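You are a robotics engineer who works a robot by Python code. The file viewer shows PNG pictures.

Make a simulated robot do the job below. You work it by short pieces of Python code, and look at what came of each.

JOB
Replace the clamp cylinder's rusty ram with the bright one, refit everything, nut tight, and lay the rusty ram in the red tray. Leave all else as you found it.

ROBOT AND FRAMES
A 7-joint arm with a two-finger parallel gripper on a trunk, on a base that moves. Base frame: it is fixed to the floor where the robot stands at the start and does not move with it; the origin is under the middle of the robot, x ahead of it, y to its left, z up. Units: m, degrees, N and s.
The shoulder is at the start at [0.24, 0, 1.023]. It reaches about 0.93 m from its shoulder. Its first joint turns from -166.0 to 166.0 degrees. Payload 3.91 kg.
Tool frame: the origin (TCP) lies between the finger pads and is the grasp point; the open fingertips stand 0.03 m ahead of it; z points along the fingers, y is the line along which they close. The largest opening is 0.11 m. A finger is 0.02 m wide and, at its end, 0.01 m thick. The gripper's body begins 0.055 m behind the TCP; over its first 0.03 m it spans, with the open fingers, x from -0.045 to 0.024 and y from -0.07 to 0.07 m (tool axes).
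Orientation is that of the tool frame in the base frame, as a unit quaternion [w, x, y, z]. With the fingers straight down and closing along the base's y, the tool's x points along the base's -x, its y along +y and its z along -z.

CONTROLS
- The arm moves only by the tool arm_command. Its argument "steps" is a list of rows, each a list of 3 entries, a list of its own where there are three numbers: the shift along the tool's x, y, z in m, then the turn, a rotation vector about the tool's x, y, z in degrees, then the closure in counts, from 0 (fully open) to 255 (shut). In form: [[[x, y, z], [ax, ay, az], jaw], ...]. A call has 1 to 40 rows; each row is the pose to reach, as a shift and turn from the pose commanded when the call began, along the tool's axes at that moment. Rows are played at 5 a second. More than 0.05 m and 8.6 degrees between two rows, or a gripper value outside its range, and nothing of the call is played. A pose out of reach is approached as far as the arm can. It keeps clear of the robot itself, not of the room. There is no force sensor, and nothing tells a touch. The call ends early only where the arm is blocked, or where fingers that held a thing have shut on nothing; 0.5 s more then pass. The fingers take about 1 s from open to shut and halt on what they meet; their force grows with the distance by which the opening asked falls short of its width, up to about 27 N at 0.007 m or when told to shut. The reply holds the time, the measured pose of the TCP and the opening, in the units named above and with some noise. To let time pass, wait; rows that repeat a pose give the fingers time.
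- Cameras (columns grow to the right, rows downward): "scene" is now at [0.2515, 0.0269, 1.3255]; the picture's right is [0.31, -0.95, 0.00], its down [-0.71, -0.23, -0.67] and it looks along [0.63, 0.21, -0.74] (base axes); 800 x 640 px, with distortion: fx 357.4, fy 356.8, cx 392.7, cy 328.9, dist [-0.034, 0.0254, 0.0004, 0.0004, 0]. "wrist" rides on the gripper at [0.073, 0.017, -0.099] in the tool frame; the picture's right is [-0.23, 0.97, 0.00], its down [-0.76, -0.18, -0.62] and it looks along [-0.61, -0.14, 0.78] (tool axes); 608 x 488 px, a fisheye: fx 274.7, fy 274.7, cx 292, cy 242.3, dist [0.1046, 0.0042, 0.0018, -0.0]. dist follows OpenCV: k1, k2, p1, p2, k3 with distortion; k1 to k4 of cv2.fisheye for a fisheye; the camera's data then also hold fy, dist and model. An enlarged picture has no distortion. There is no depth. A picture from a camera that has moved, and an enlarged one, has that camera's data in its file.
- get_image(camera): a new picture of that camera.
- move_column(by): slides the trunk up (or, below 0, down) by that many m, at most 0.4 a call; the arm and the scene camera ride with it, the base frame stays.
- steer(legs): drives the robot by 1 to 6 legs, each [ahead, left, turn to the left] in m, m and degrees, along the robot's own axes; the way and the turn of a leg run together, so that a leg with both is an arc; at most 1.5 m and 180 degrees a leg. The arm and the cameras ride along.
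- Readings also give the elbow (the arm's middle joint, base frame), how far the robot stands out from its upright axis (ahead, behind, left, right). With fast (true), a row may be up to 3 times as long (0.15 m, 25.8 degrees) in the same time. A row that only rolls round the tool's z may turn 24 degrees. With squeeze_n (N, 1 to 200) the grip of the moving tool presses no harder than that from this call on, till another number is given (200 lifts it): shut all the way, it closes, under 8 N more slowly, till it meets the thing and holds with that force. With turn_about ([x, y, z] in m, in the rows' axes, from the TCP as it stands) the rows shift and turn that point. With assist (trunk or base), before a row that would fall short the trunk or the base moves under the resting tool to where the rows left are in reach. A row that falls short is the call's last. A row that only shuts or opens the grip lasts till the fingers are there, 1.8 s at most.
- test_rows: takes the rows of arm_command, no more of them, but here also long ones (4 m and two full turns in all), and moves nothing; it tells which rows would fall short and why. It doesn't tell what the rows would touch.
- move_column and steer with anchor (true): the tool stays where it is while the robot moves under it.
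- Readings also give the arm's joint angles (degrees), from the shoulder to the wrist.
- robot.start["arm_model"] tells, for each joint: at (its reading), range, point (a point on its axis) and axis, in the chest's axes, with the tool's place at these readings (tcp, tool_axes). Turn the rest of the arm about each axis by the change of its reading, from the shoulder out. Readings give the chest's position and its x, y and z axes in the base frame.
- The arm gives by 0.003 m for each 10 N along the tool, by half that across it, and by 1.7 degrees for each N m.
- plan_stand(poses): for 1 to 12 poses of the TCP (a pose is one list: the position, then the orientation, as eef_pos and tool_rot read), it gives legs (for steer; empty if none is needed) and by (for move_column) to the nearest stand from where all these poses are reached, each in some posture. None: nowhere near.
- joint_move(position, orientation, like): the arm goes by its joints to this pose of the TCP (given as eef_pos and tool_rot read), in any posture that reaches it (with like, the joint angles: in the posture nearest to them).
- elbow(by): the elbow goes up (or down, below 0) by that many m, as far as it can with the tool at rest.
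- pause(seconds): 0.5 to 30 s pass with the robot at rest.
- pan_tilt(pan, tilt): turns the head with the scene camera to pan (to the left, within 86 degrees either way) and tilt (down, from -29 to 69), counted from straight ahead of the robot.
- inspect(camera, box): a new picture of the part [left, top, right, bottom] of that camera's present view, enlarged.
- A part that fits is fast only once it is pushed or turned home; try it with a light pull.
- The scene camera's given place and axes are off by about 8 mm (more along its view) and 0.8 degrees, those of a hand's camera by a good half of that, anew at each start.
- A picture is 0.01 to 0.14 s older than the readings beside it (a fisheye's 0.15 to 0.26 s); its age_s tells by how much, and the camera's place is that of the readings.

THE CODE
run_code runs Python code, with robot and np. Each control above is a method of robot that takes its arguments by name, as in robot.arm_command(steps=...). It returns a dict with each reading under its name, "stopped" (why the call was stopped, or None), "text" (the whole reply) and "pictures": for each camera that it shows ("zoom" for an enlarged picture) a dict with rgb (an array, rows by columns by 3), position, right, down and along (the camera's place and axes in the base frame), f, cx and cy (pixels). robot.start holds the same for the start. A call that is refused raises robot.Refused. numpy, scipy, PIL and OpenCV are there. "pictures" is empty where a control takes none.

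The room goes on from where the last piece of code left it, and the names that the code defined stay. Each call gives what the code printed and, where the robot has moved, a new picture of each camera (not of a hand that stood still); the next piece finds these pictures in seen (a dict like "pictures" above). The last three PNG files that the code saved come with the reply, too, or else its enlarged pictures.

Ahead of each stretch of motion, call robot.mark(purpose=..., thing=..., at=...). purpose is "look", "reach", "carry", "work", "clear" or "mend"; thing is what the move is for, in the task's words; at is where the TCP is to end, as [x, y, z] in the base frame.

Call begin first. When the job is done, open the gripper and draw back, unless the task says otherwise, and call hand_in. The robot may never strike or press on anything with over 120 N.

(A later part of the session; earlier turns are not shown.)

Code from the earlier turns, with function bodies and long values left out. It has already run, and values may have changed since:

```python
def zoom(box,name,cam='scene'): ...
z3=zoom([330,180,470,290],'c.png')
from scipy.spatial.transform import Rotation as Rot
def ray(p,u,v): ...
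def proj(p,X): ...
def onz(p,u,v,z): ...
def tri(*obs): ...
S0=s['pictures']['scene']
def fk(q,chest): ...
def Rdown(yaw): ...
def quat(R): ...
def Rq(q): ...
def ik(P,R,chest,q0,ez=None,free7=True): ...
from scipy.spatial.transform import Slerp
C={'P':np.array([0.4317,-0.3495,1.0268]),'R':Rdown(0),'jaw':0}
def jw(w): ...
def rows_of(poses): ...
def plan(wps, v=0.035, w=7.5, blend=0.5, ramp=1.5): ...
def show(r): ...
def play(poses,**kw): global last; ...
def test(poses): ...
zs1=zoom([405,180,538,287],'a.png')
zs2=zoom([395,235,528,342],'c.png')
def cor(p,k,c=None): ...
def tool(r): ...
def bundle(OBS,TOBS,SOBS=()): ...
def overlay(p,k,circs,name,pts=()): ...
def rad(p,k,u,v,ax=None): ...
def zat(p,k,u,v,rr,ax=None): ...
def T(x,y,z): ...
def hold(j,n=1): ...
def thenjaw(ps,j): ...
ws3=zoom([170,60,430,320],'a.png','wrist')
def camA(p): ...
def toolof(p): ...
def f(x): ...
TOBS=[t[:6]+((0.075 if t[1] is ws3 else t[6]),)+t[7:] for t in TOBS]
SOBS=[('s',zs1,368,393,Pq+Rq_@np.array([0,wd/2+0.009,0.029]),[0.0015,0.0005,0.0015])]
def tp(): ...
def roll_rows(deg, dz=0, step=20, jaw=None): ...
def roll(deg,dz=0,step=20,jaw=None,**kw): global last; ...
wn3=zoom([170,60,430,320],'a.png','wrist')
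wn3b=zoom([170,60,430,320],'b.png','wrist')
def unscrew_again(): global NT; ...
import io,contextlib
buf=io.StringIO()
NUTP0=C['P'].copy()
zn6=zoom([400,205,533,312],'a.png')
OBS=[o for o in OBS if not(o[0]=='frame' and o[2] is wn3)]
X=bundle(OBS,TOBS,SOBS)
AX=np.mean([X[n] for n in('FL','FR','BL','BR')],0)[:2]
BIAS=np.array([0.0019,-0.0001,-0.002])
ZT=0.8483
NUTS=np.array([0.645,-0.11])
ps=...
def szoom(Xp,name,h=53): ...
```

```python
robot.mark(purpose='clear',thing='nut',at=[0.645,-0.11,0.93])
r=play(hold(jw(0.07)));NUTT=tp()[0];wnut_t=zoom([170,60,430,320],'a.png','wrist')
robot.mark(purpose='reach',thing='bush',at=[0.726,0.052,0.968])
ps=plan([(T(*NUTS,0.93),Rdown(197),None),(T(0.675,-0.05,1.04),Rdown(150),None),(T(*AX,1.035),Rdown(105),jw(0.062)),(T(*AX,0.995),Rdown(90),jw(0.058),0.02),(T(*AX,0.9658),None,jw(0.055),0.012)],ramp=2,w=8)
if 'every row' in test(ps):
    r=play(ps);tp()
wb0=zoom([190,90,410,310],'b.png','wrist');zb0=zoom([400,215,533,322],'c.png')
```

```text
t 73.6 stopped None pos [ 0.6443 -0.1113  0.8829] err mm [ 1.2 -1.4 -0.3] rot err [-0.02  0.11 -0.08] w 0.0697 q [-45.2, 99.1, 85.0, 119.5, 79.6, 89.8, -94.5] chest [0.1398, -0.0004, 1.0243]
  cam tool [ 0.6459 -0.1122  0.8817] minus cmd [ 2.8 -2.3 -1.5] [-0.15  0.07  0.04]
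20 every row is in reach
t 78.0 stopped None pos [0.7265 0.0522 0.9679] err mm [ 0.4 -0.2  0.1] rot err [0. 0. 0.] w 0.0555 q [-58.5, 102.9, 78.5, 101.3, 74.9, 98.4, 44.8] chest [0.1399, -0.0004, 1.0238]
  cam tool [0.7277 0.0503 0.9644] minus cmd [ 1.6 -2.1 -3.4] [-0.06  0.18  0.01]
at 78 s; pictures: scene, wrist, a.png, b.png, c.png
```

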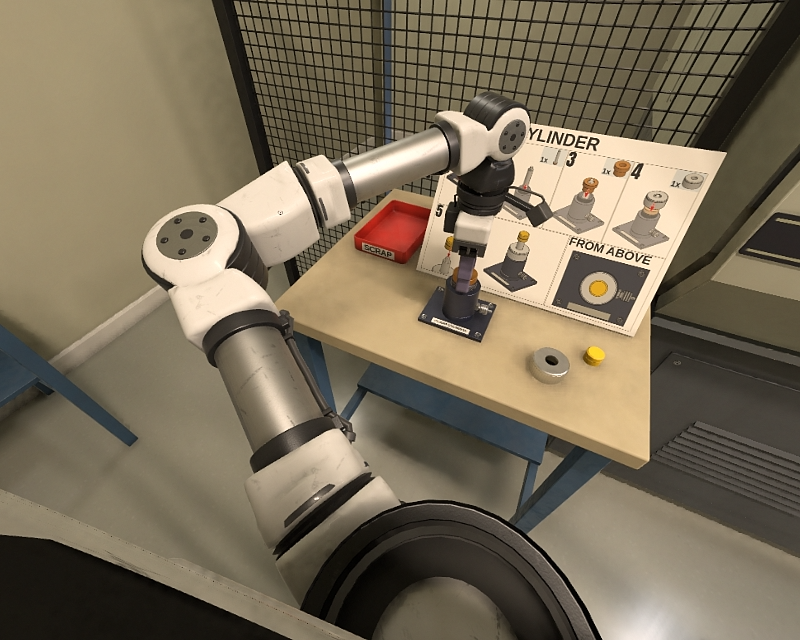

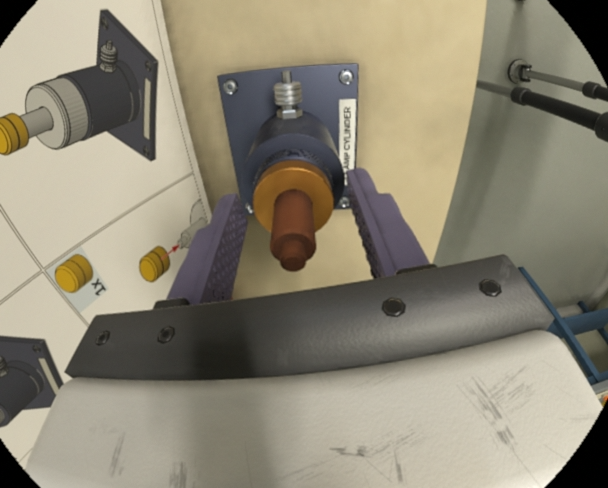

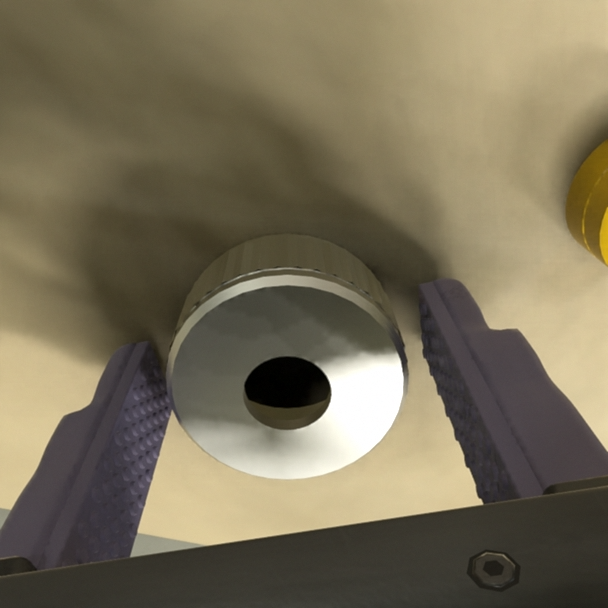

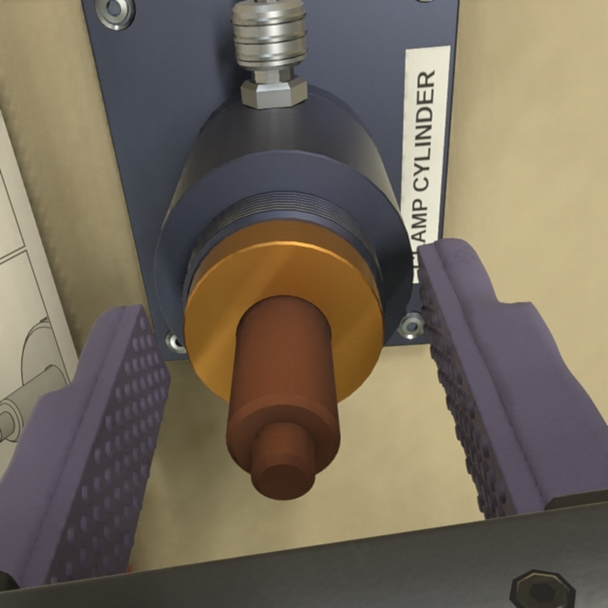

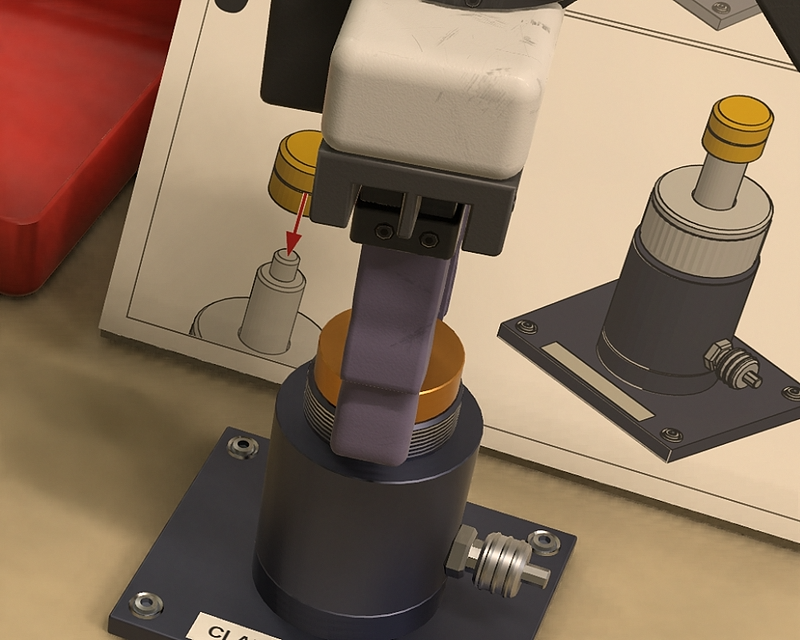

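```python
o_,d_=ray(cor(zb0,'s'),368,462);print('tip',o_+d_*(0.728-0.0278-0.009-o_[0])/d_[0])
o_,d_=ray(cor(zs1,'s'),368,393);print('tip ref',o_+d_*(0.7319-0.0351-0.009-o_[0])/d_[0])
r=play(hold(255));tp()
wb1=zoom([190,90,410,310],'b.png','wrist');zb1=zoom([400,215,533,322],'c.png')
```

```text
tip [0.6912 0.0504 0.9339]
tip ref [0.6878 0.0558 1.0259]
t 78.7 stopped None pos [0.7264 0.0522 0.9681] err mm [ 0.3 -0.2  0.3] rot err [0. 0. 0.] w 0.0403 q [-58.5, 102.9, 78.5, 101.3, 74.9, 98.4, 44.8] chest [0.1398, -0.0004, 1.0239]
  cam tool [0.7275 0.0503 0.9645] minus cmd [ 1.4 -2.1 -3.3] [-0.06  0.14  0.01]
at 79 s; pictures: scene, wrist, b.png, c.png
```

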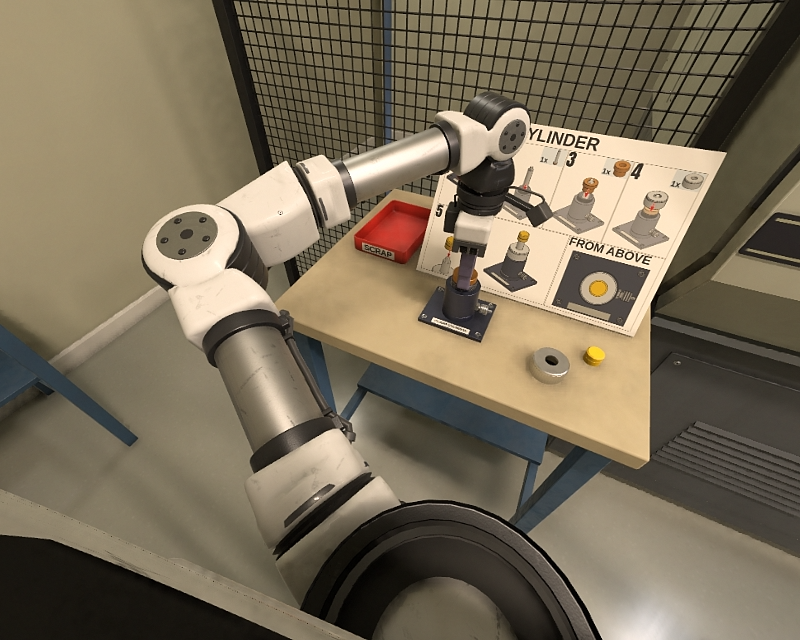

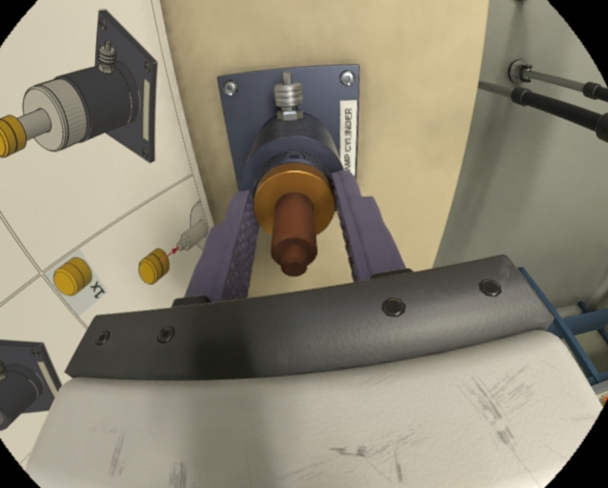

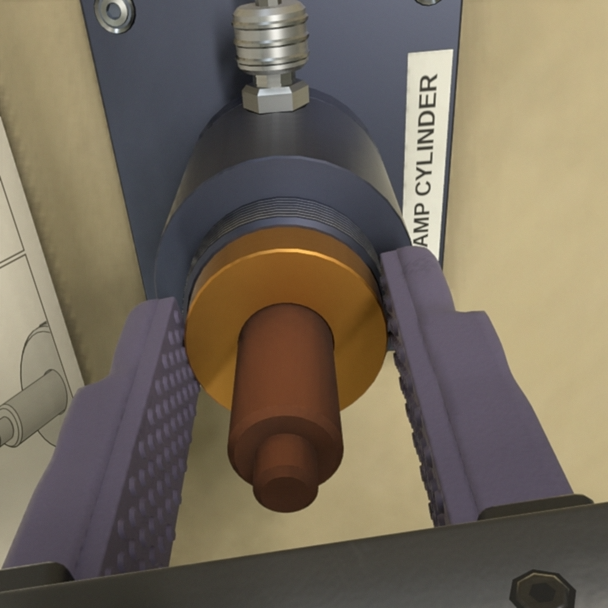

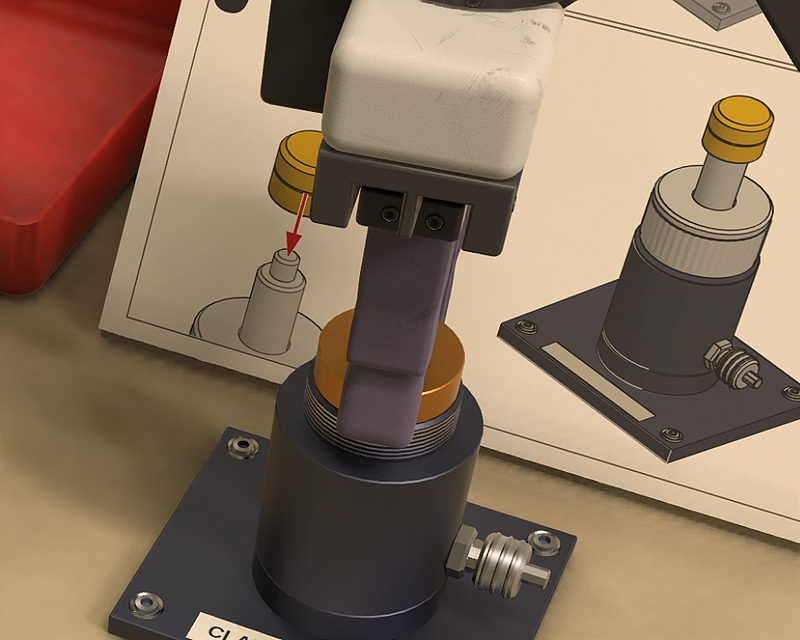

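```python
BUSHP0=C['P'].copy()
robot.mark(purpose='work',thing='bush',at=[0.726,0.052,1.0])
r=play(plan([(C['P']+[0,0,0.012],None,None,0.005),(C['P']+[0,0,0.035],None,None,0.01)]));tp()
wb2=zoom([190,90,410,310],'b.png','wrist');zb2=zoom([400,205,533,312],'c.png')
```

```text
t 80.4 stopped None pos [0.7258 0.0521 1.003 ] err mm [-0.3 -0.3  0.2] rot err [0. 0. 0.] w 0.0403 q [-58.0, 105.5, 75.7, 98.7, 72.1, 101.1, 45.6] chest [0.1399, -0.0004, 1.0238]
  cam tool [0.7272 0.0515 1.0012] minus cmd [ 1.1 -0.9 -1.6] [-0.13  0.2   0.11]
at 80 s; pictures: scene, wrist, b.png, c.png
```

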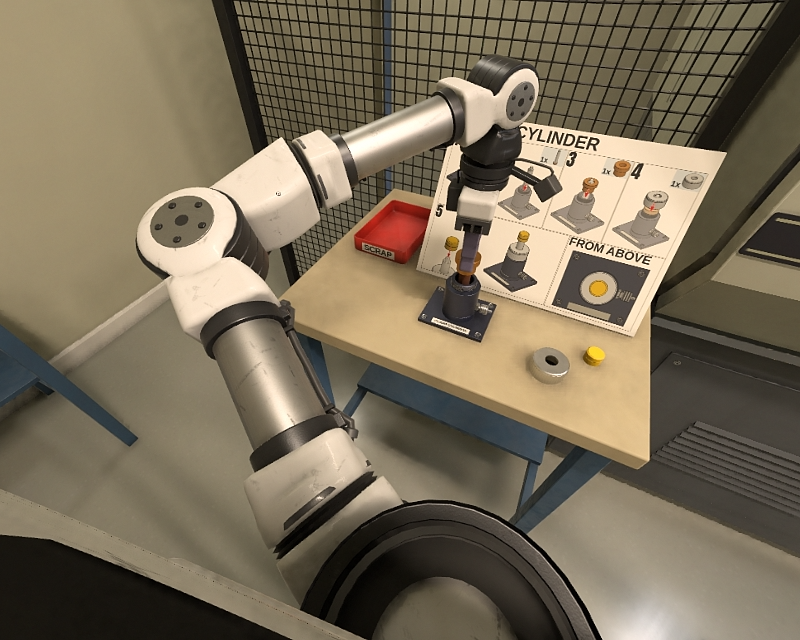

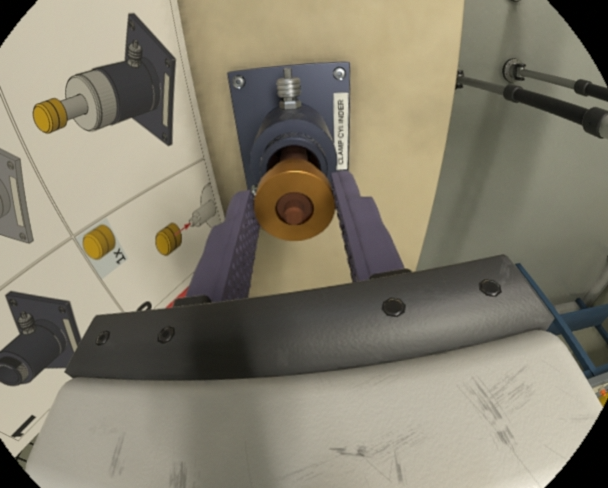

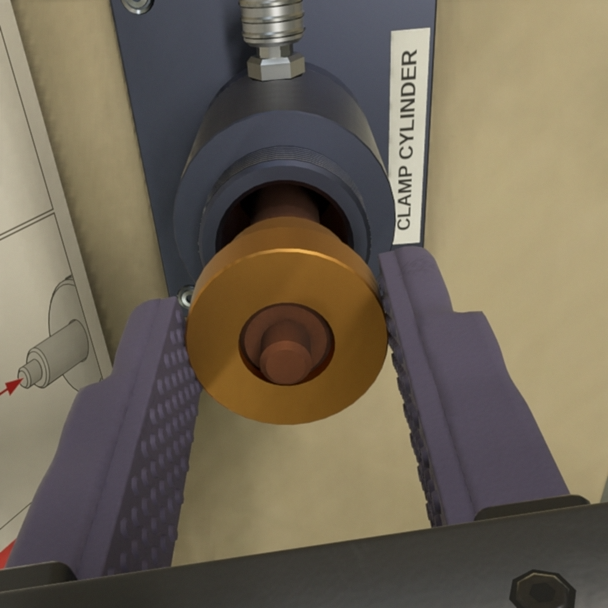

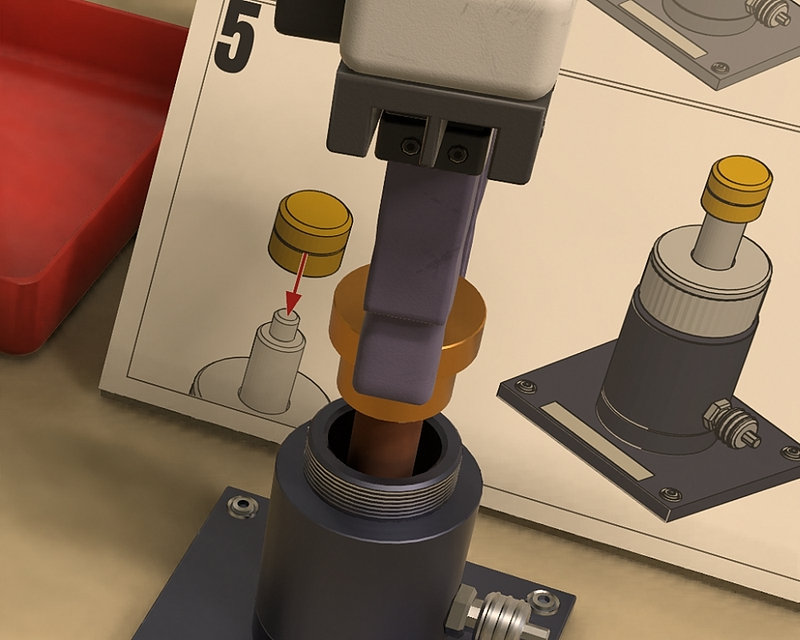

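```python
print(rad(zb2,'s',338,385),rad(zb2,'s',453,392));zb=zat(zb2,'s',390,422,0.0158);print('sleeve bottom',zb,'bore',rad(zb2,'s',328,436),rad(zb2,'s',443,444))
off=(C['P']+BIAS)[2]-zb;print(off)
BUSHS=np.array([0.722,-0.072])
assert 0.04<off<0.06
robot.mark(purpose='carry',thing='bush',at=[0.722,-0.072,float(ZT+off)])
zc=0.997+off
ps=plan([(T(*AX,zc+0.008),None,None,0.015),(T(0.724,-0.03,zc+0.005),None,None),(T(*BUSHS,ZT+off+0.04),None,None),(T(*BUSHS,ZT+off-0.0003),None,None,0.013)],ramp=1.5)
if 'every row' in test(ps):
    r=play(ps);tp();BUSHP=C['P'].copy()
szoom([*BUSHS,0.87],'a.png');wb3=zoom([190,90,410,310],'b.png','wrist')
```

```text
(0.0157, 0.9505) (-0.0159, 0.9543)
sleeve bottom 0.9525 bore (0.0162, 0.932) (-0.0162, 0.9358)
0.0482999999999999
14 every row is in reach
t 83.6 stopped None pos [ 0.7209 -0.0716  0.8997] err mm [0.8 0.3 1.4] rot err [0. 0. 0.] w 0.0403 q [-45.0, 101.2, 86.6, 105.3, 78.2, 90.2, 29.4] chest [0.1399, -0.0004, 1.0238]
  cam tool [ 0.7217 -0.0741  0.8972] minus cmd [ 1.6 -2.2 -1.1] [-0.06  0.09  0.04]
at 84 s; pictures: scene, wrist, a.png, b.png
```

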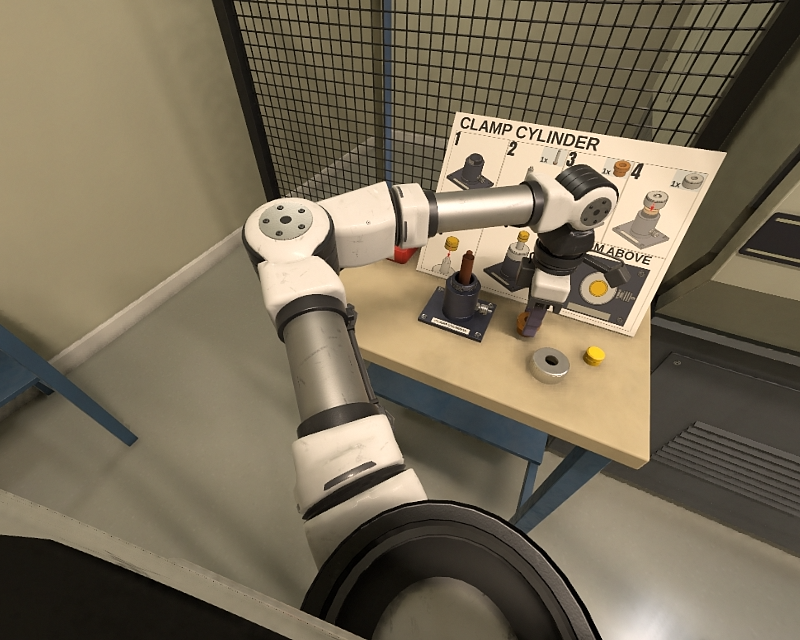

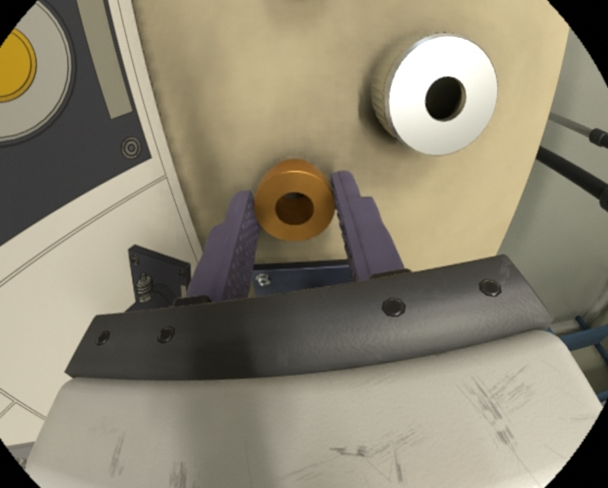

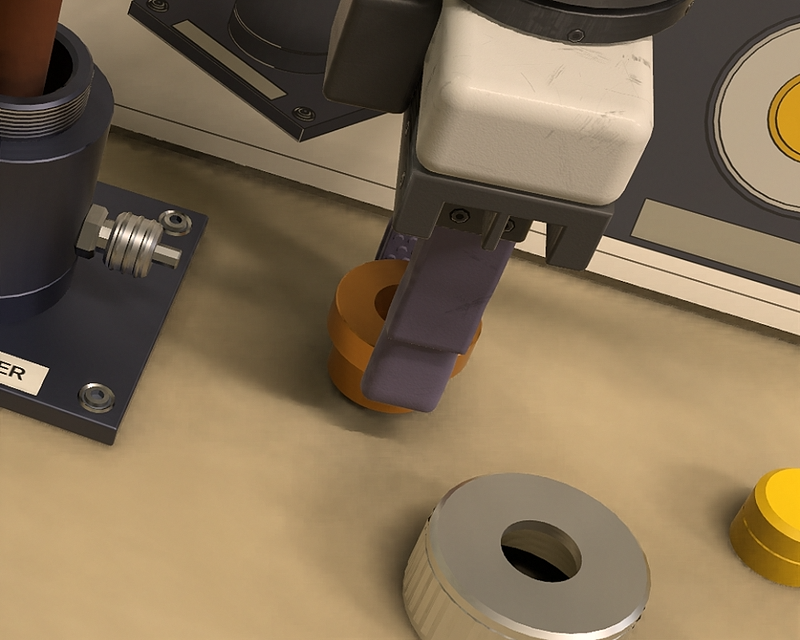

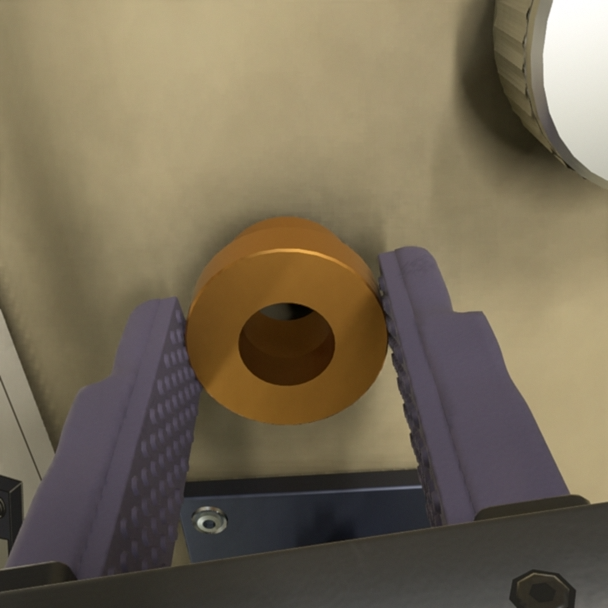

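```python
z3c=cor(z3,'s')
fl=onz(z3c,147,405,ZT);fr_=onz(z3c,430,490,ZT);print(fl,fr_,onz(z3c,366,187,ZT+0.003))
h=zat(z3,'s',139,322,0,fl[:2]);print('rim',h,zat(z3,'s',428,420,0,fr_[:2]))
print([onz(z3c,*q,h) for q in[(139,322),(428,420),(362,122),(578,176),(550,285)]])
def Rtz(z,x):
    z=np.array(z,float);z/=np.linalg.norm(z);x=np.array(x,float);x-=z*(x@z);x/=np.linalg.norm(x);return np.stack([x,np.cross(z,x),z],1)
def Rz(a):return Rot.from_euler('z',a,degrees=True).as_matrix()
th=np.radians(50);sn,cs_=np.sin(th),np.cos(th)
RG=Rtz([0,-sn,-cs_],[0,-cs_,sn]);RP0=Rtz([cs_,0,-sn],[-sn,0,-cs_])
q=np.array(last['joint angles']);ch=np.array(last['chest position'])
PG=np.array([*AX,0.961])-0.021*RG[:,2]
q1,e,el=ik(PG,RG,ch,q,ez=1.1);print(q1.round(0),e,el)
q2,e,el=ik(PG+[0,0,0.1],RG,ch,q1,ez=1.12);print(q2.round(0),e,el)
for a in(-8,0,8):
  for ez in(1.0,1.08,1.16):
    RP=Rz(a)@RP0;q3,e,el=ik(np.array([0.912,0.25,0.868])-0.021*RP[:,2],RP,ch,q2,ez=ez);print(a,q3.round(0),round(e,4),el)
```

```text
[0.8593 0.3126 0.8483] [0.8419 0.1894 0.8483] [1.0425 0.2803 0.8513]
rim 0.8864 0.8802
[array([0.8592, 0.3128, 0.8864]), array([0.8331, 0.1886, 0.8864]), array([1.0348, 0.2799, 0.8864]), array([1.0195, 0.1789, 0.8864]), array([0.9342, 0.169 , 0.8864])]
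[-72. 102.  89.  94.  30.  74.  76.] 1.0568851349847536e-07 [0.3801 0.3243 1.0995]
[-70. 104.  78.  88.  29.  83.  67.] 4.1028884145651014e-08 [0.3883 0.315  1.1201]
-8 [-67.  85.  82.  81. 100.  57. 174.] 0.0 [0.4118 0.317  1.0003]
-8 [-67. 100.  99.  81.  83.  43. 174.] 0.0 [0.4111 0.3132 1.08  ]
-8 [-61. 115. 120.  81.  56.  28. 183.] 0.0 [0.4262 0.2785 1.159 ]
0 [-67.  86.  82.  84. 107.  59. 161.] 0.0 [0.4134 0.3161 1.0004]
0 [-67. 100.  99.  84.  93.  45. 158.] 0.0 [0.4125 0.3124 1.0801]
0 [-62. 115. 118.  84.  73.  29. 161.] 0.0 [0.4261 0.2784 1.1595]
8 [-66.  86.  83.  86. 114.  62. 149.] 0.0 [0.4185 0.3132 1.0004]
8 [-66. 100.  98.  86. 102.  48. 144.] 0.0 [0.4175 0.3096 1.0801]
8 [-61. 115. 117.  86.  86.  33. 142.] 0.0 [0.4295 0.2759 1.1597]
at 84 s; pictures: none, as the robot has not moved
```

```python
robot.mark(purpose='clear',thing='bush',at=[0.72,-0.072,0.94])
r=play(hold(jw(0.056)));wbush_t=zoom([190,90,410,310],'a.png','wrist')
def Rx(a):return Rot.from_euler('x',a,degrees=True).as_matrix()
assert np.allclose(Rx(-50)@Rdown(90),RG)
robot.mark(purpose='reach',thing='rusty ram',at=[float(v) for v in PG])
ps=plan([(T(*BUSHS,0.935),None,None,0.025),(T(0.728,-0.01,0.995),Rx(-15)@Rdown(90),None),(T(0.728,0.06,0.997),Rx(-44)@Rdown(90),jw(0.045)),(T(*PG),RG,jw(0.036),0.012)],ramp=2)
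if 'every row' in test(ps):
    r=play(ps);tp()
wr0=zoom([150,20,450,320],'b.png','wrist');zr0=zoom([400,215,533,322],'c.png')
```

```text
t 84.4 stopped None pos [ 0.7209 -0.0716  0.8998] err mm [0.8 0.3 1.5] rot err [0. 0. 0.] w 0.0564 q [-45.0, 101.2, 86.6, 105.3, 78.2, 90.2, 29.4] chest [0.1398, -0.0004, 1.0239]
12 every row is in reach
t 87.2 stopped None pos [0.7278 0.0677 0.976 ] err mm [ 1.7 -0.8 -0.5] rot err [ 0.06  0.07 -0.03] w 0.0372 q [-67.5, 78.9, 66.4, 94.0, 55.2, 90.1, 58.0] chest [0.1398, -0.0004, 1.0239]
  cam tool [0.728  0.0666 0.9755] minus cmd [ 1.9 -1.9 -1. ] [ 0.15  0.24 -0.03]
at 87 s; pictures: scene, wrist, a.png, b.png, c.png
```

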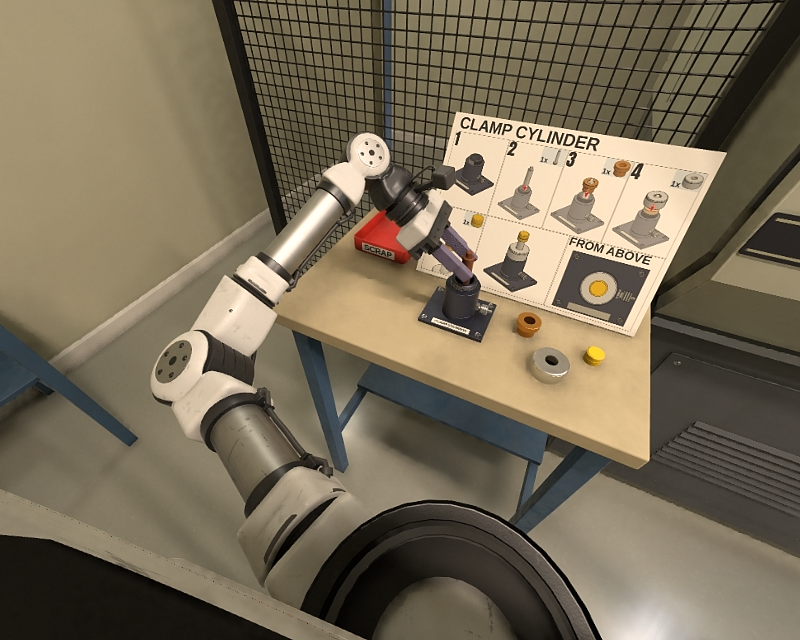

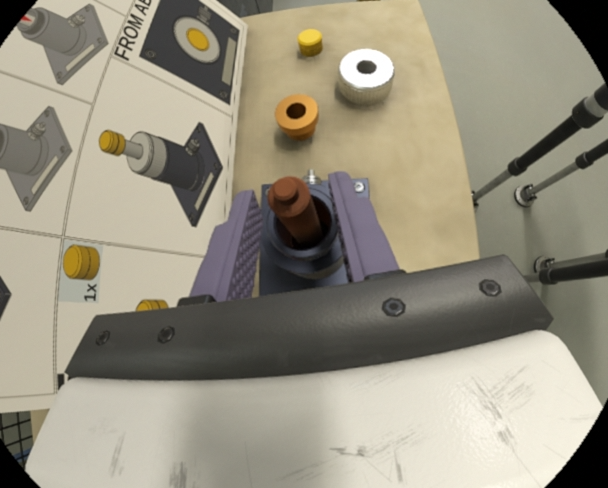

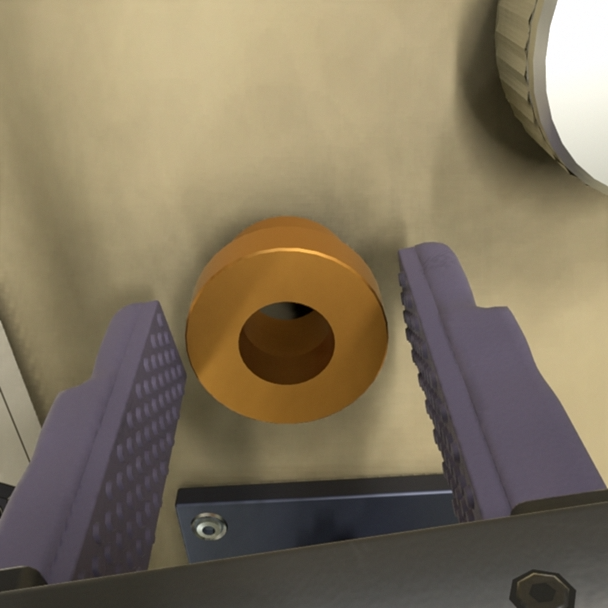

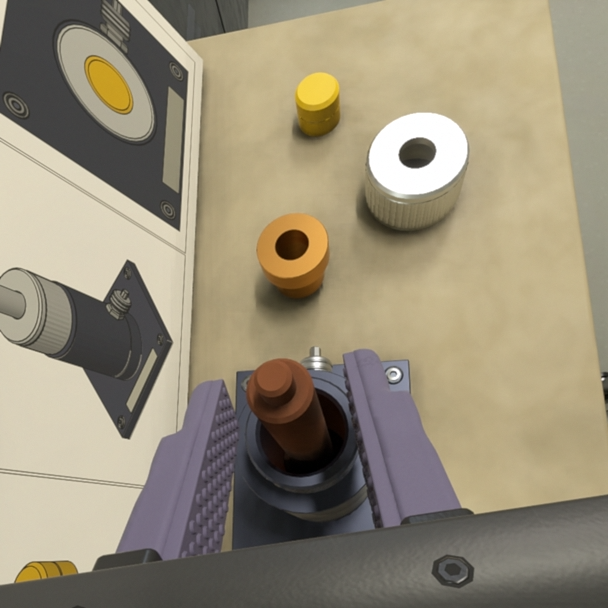

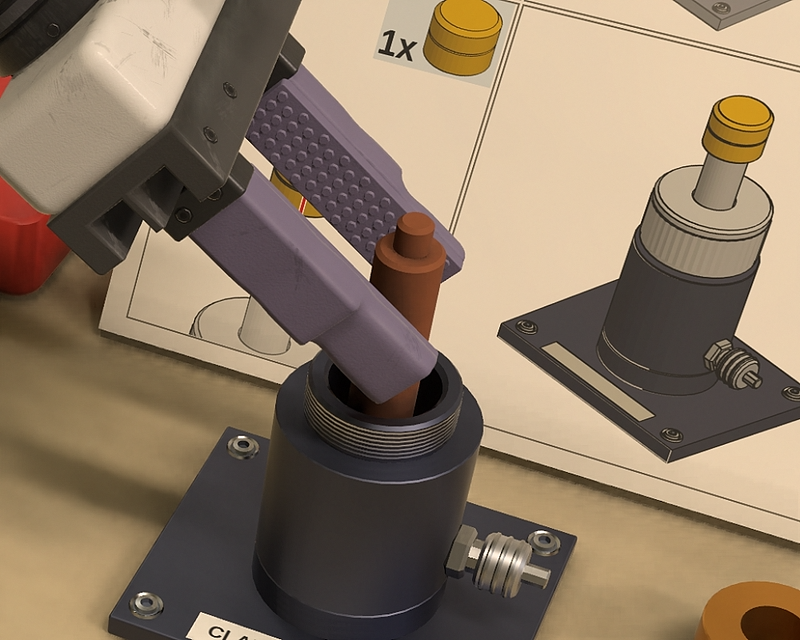

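```python
robot.mark(purpose='work',thing='rusty ram',at=[float(v) for v in PG+[0,0,0.1]])
r=play(hold(255))
ps=plan([(C['P']+[0,0,0.012],None,None,0.006),(C['P']+[0,0,0.10],None,None,0.014)])
if 'every row' in test(ps):
    r=play(ps);tp();print(r['elbow'])
wr1=zoom([150,20,450,320],'b.png','wrist');zr1=zoom([390,170,560,306],'c.png')
```

```text
t 88.2 stopped None pos [0.7277 0.0675 0.9759] err mm [ 1.6 -1.  -0.6] rot err [0.13 0.   0.  ] w 0.0183 q [-67.5, 78.9, 66.4, 94.0, 55.2, 90.1, 58.0] chest [0.1398, -0.0004, 1.0239]
10 every row is in reach
t 90.7 stopped None pos [0.7262 0.068  1.0775] err mm [ 0.1 -0.5  1. ] rot err [-0.2  -0.03 -0.07] w 0.0183 q [-63.9, 87.8, 59.2, 87.8, 48.5, 94.5, 53.1] chest [0.14, -0.0004, 1.0238]
  cam tool [0.7273 0.0673 1.0744] minus cmd [ 1.2 -1.1 -2.1] [-0.05  0.2  -0.12]
[0.4277, 0.3102, 1.0285]
at 91 s; pictures: scene, wrist, b.png, c.png
```

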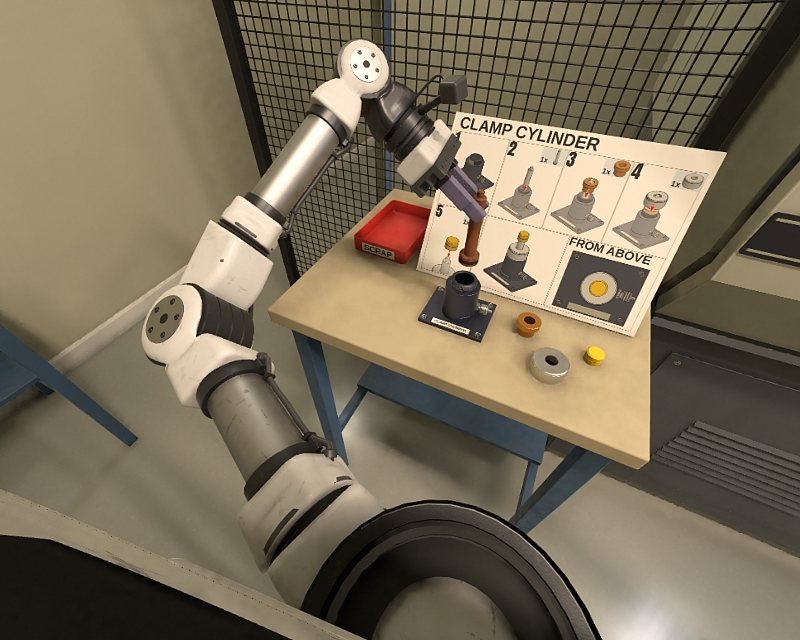

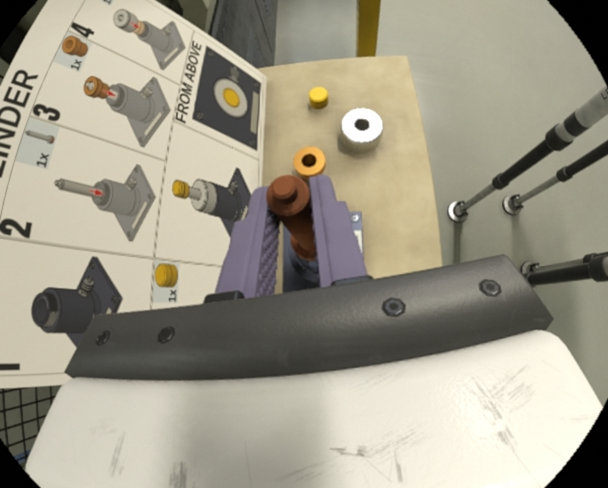

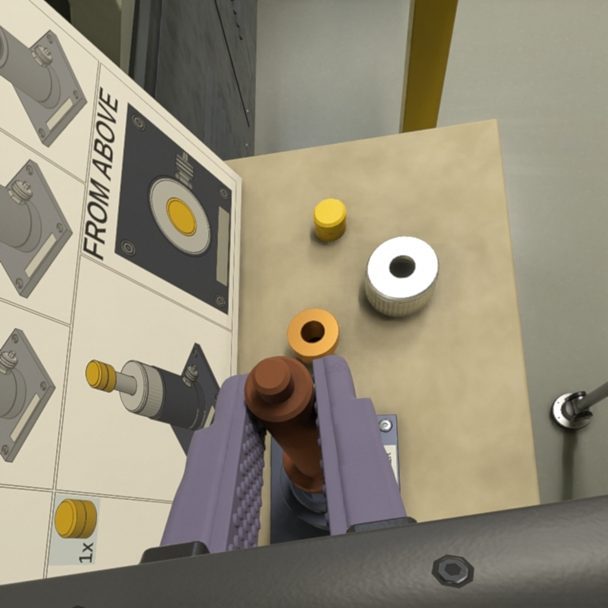

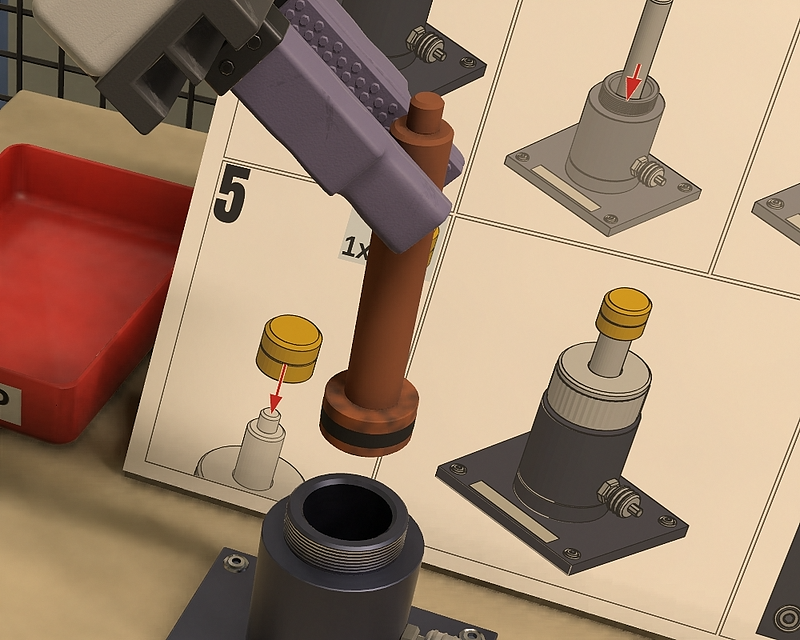

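```python
print('tip',rad(zr1,'s',427,101),'shoulder',rad(zr1,'s',423,129),'bottom',zat(zr1,'s',362,456,0.0155),'piston r',rad(zr1,'s',321,415),rad(zr1,'s',415,422),'piston top',zat(zr1,'s',367,421,0.0155))
# board as a plane patch
S0c=cor(S0,'s');BL=onz(S0c,417,270,ZT+0.002);BR=onz(S0c,634,337,ZT+0.002);eb=(BR-BL)/np.linalg.norm(BR-BL)
o_,d_=ray(S0c,457,112);TL=o_+d_*((BL-o_)@eb)/(d_@eb);ub=(TL-BL)/np.linalg.norm(TL-BL);print(BL,BR,TL)
def dboard(Xs):
    D=np.atleast_2d(Xs)-BL;a=np.clip(D@eb,0,np.linalg.norm(BR-BL));b=np.clip(D@ub,0,np.linalg.norm(TL-BL))
    return np.linalg.norm(D-np.outer(a,eb)-np.outer(b,ub),axis=1)
import itertools
def box(xs,ys,zs,n=4):return np.array(list(itertools.product(np.linspace(*xs,n),np.linspace(*ys,n),np.linspace(*zs,n))))
HAND=np.vstack([box((-0.026,0.026),(-0.072,0.072),(-0.105,-0.055),5),box((-0.047,-0.02),(-0.025,0.025),(-0.11,-0.055)),box((0.05,0.105),(-0.01,0.045),(-0.135,-0.08)),box((-0.04,0.04),(-0.04,0.04),(-0.24,-0.1)),box((-0.01,0.01),(-0.03,0.03),(-0.055,0.03))])
aR=RG.T@np.array([0,0,-1.]);RAM=np.array([[0,0,0.021]+aR*t for t in np.linspace(-0.027,0.1,8)])
def clear(ps,held=None):
    out=[]
    for P,R,j in ps:
        H=HAND@R.T+P+BIAS;row=[dboard(H).min(),H[:,2].min()]
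        if held is not None:
            G=held@R.T+P+BIAS;row+=[dboard(G).min()-0.016,G[:,2].min()]
        out.append(row)
    print('min board/z (hand, held)',np.array(out).min(0));return np.array(out)
RP=Rz(1)@RP0;sl=Slerp([0,1],Rot.from_matrix([RG,RP]))
def gp(G,R):return T(*(np.array(G)-0.021*R[:,2]))
Ra=sl(0.55).as_matrix()
ps=plan([(gp([0.77,0.25,1.04],Ra),Ra,None),(gp([0.905,0.256,0.935],RP),RP,None)],v=0.03,w=7,ramp=3)
c=clear(ps,RAM)
if 'every row' in test(ps) and c[:,0].min()>0.015 and c[:,2].min()>0.02:
    robot.mark(purpose='carry',thing='rusty ram',at=[float(v) for v in ps[-1][0]])
    r=play(ps);tp();print(r['elbow'])
    szoom([0.93,0.25,0.9],'a.png',70)
```

```text
tip (-0.0002, 1.0896) shoulder (-0.0006, 1.0809) bottom 0.9703 piston r (0.0152, 0.9737) (-0.0168, 0.9768) piston top 0.9849
[0.8288 0.1597 0.8503] [ 0.7676 -0.258   0.8503] [0.9766 0.1381 1.1132]
min board/z (hand, held) [0.0505 0.9217 0.0793 0.935 ]
20 every row is in reach
t 95.2 stopped None pos [0.8903 0.2556 0.9524] err mm [ 0.7 -0.3 -0.7] rot err [-0.18  0.37  0.15] w 0.0183 q [-67.2, 90.9, 78.2, 83.6, 102.6, 63.9, 160.8] chest [0.14, -0.0003, 1.0238]
  cam tool [0.8924 0.2546 0.9504] minus cmd [ 2.8 -1.3 -2.7] [-0.12  0.2   0.27]
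[0.4093, 0.3172, 1.0325]
at 95 s; pictures: scene, wrist, a.png
```

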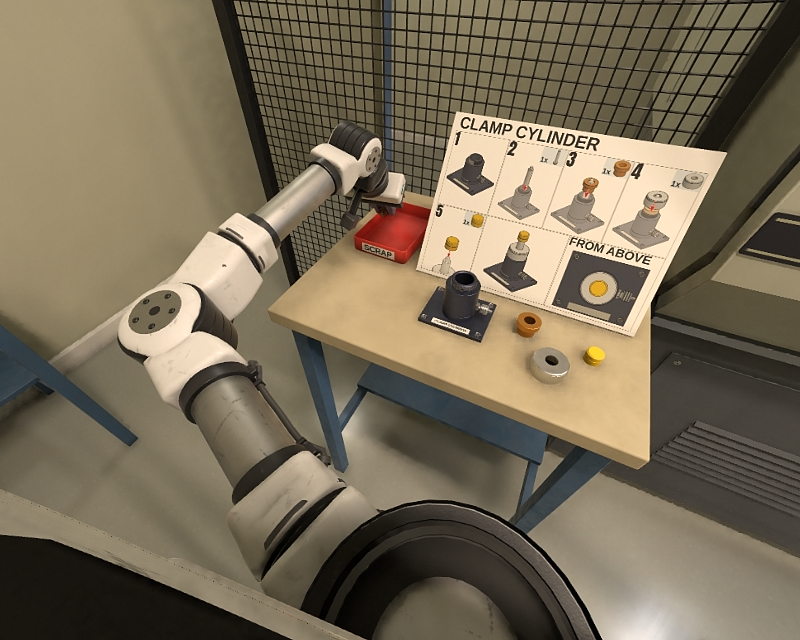

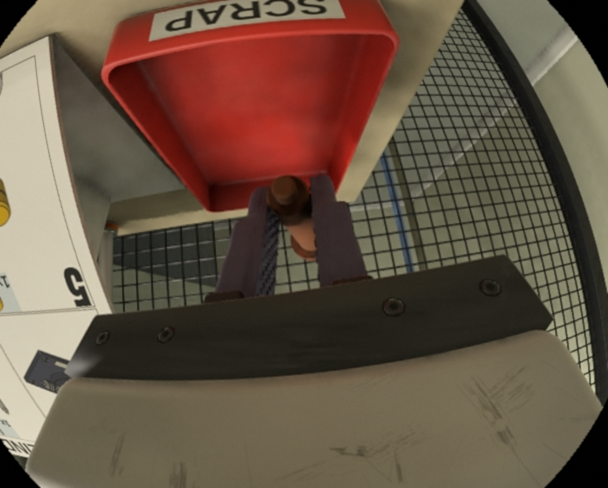

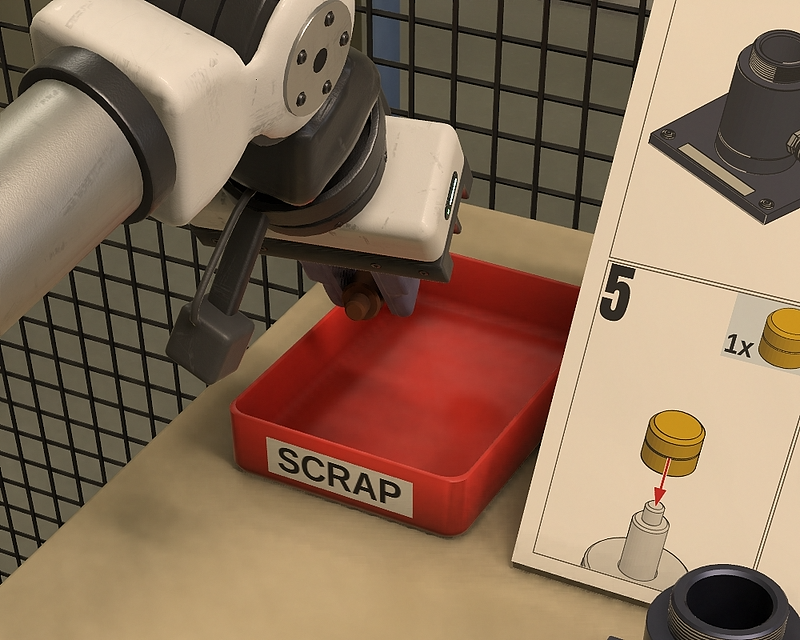

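```python
WT1=seen['wrist']
wt1=zoom([60,170,180,330],'a.png','wrist');wt2=zoom([80,10,420,270],'b.png','wrist')
wc=cor(WT1,'w')
print([onz(wc,*q,0.884) for q in[(103,70),(397,35),(210,211),(337,195)]])
print([onz(wc,*q,ZT+0.002) for q in[(110,202),(185,190),(112,230),(54,38)]])
```

```text
[array([0.8377, 0.1935, 0.884 ]), array([0.8585, 0.3122, 0.884 ]), array([1.0135, 0.161 , 0.884 ]), array([1.0343, 0.2852, 0.884 ])]
[array([1.0044, 0.0392, 0.8503]), array([1.0225, 0.1284, 0.8503]), array([ 1.0849, -0.035 ,  0.8503]), array([0.8295, 0.1602, 0.8503])]
at 95 s; pictures: a.png, b.png
```

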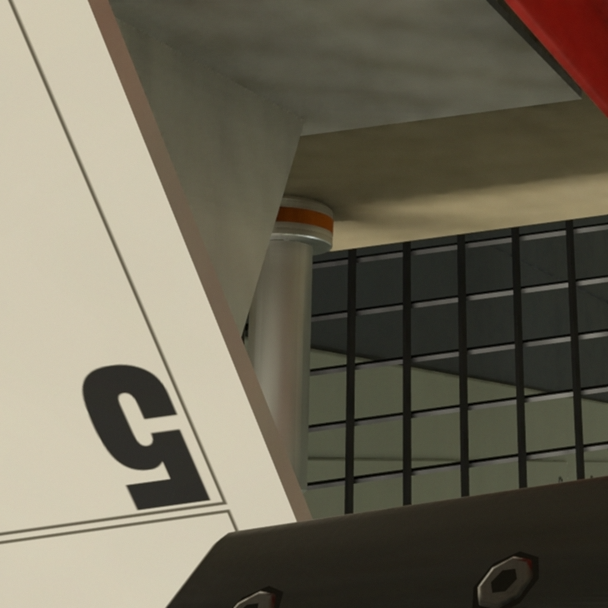

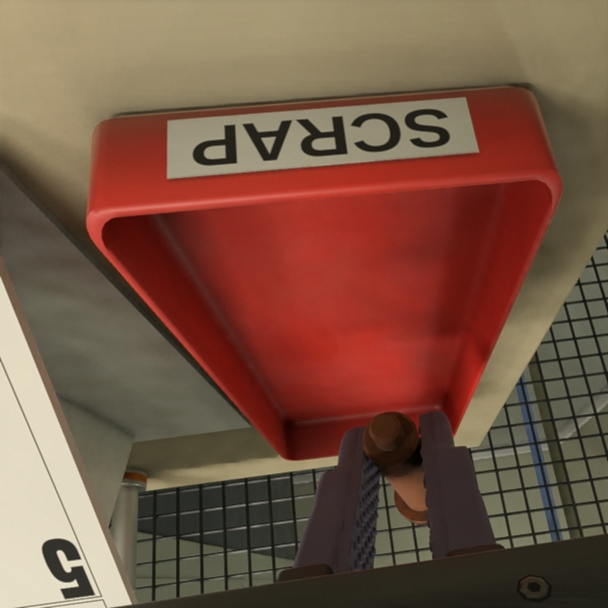

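```python
ps=plan([(gp([0.909,0.252,0.885],RP),RP,None,0.02),(gp([0.909,0.252,0.8685],RP),RP,None,0.008)])
c=clear(ps,RAM)
if 'every row' in test(ps) and c[:,0].min()>0.015:
    robot.mark(purpose='carry',thing='rusty ram',at=[float(v) for v in ps[-1][0]])
    r=play(ps);tp()
    robot.mark(purpose='clear',thing='rusty ram',at=[float(v) for v in ps[-1][0]])
    r=play(hold(jw(0.036)));print(r['elbow'])
    szoom([0.93,0.25,0.9],'a.png',70)
    wt3=zoom([20,170,200,340],'b.png','wrist')
```

```text
min board/z (hand, held) [0.0267 0.8552 0.0839 0.8685]
6 every row is in reach
t 96.8 stopped None pos [0.8937 0.2503 0.8854] err mm [ 0.1 -1.6 -1.2] rot err [-0.03  0.12  0.09] w 0.0183 q [-67.6, 86.3, 82.9, 85.0, 107.7, 58.9, 158.9] chest [0.1401, -0.0003, 1.0238]
  cam tool [0.8954 0.2508 0.8825] minus cmd [ 1.8 -1.1 -4.1] [-0.06  0.13  0.31]
t 97.6 stopped None pos [0.8938 0.2503 0.8856] err mm [ 0.2 -1.6 -1. ] rot err [-0.03  0.12  0.09] w 0.0354 q [-67.5, 86.3, 82.9, 84.9, 107.7, 58.9, 159.0] chest [0.1398, -0.0004, 1.0239]
[0.4116, 0.3179, 1.0072]
at 98 s; pictures: scene, wrist, a.png, b.png
```

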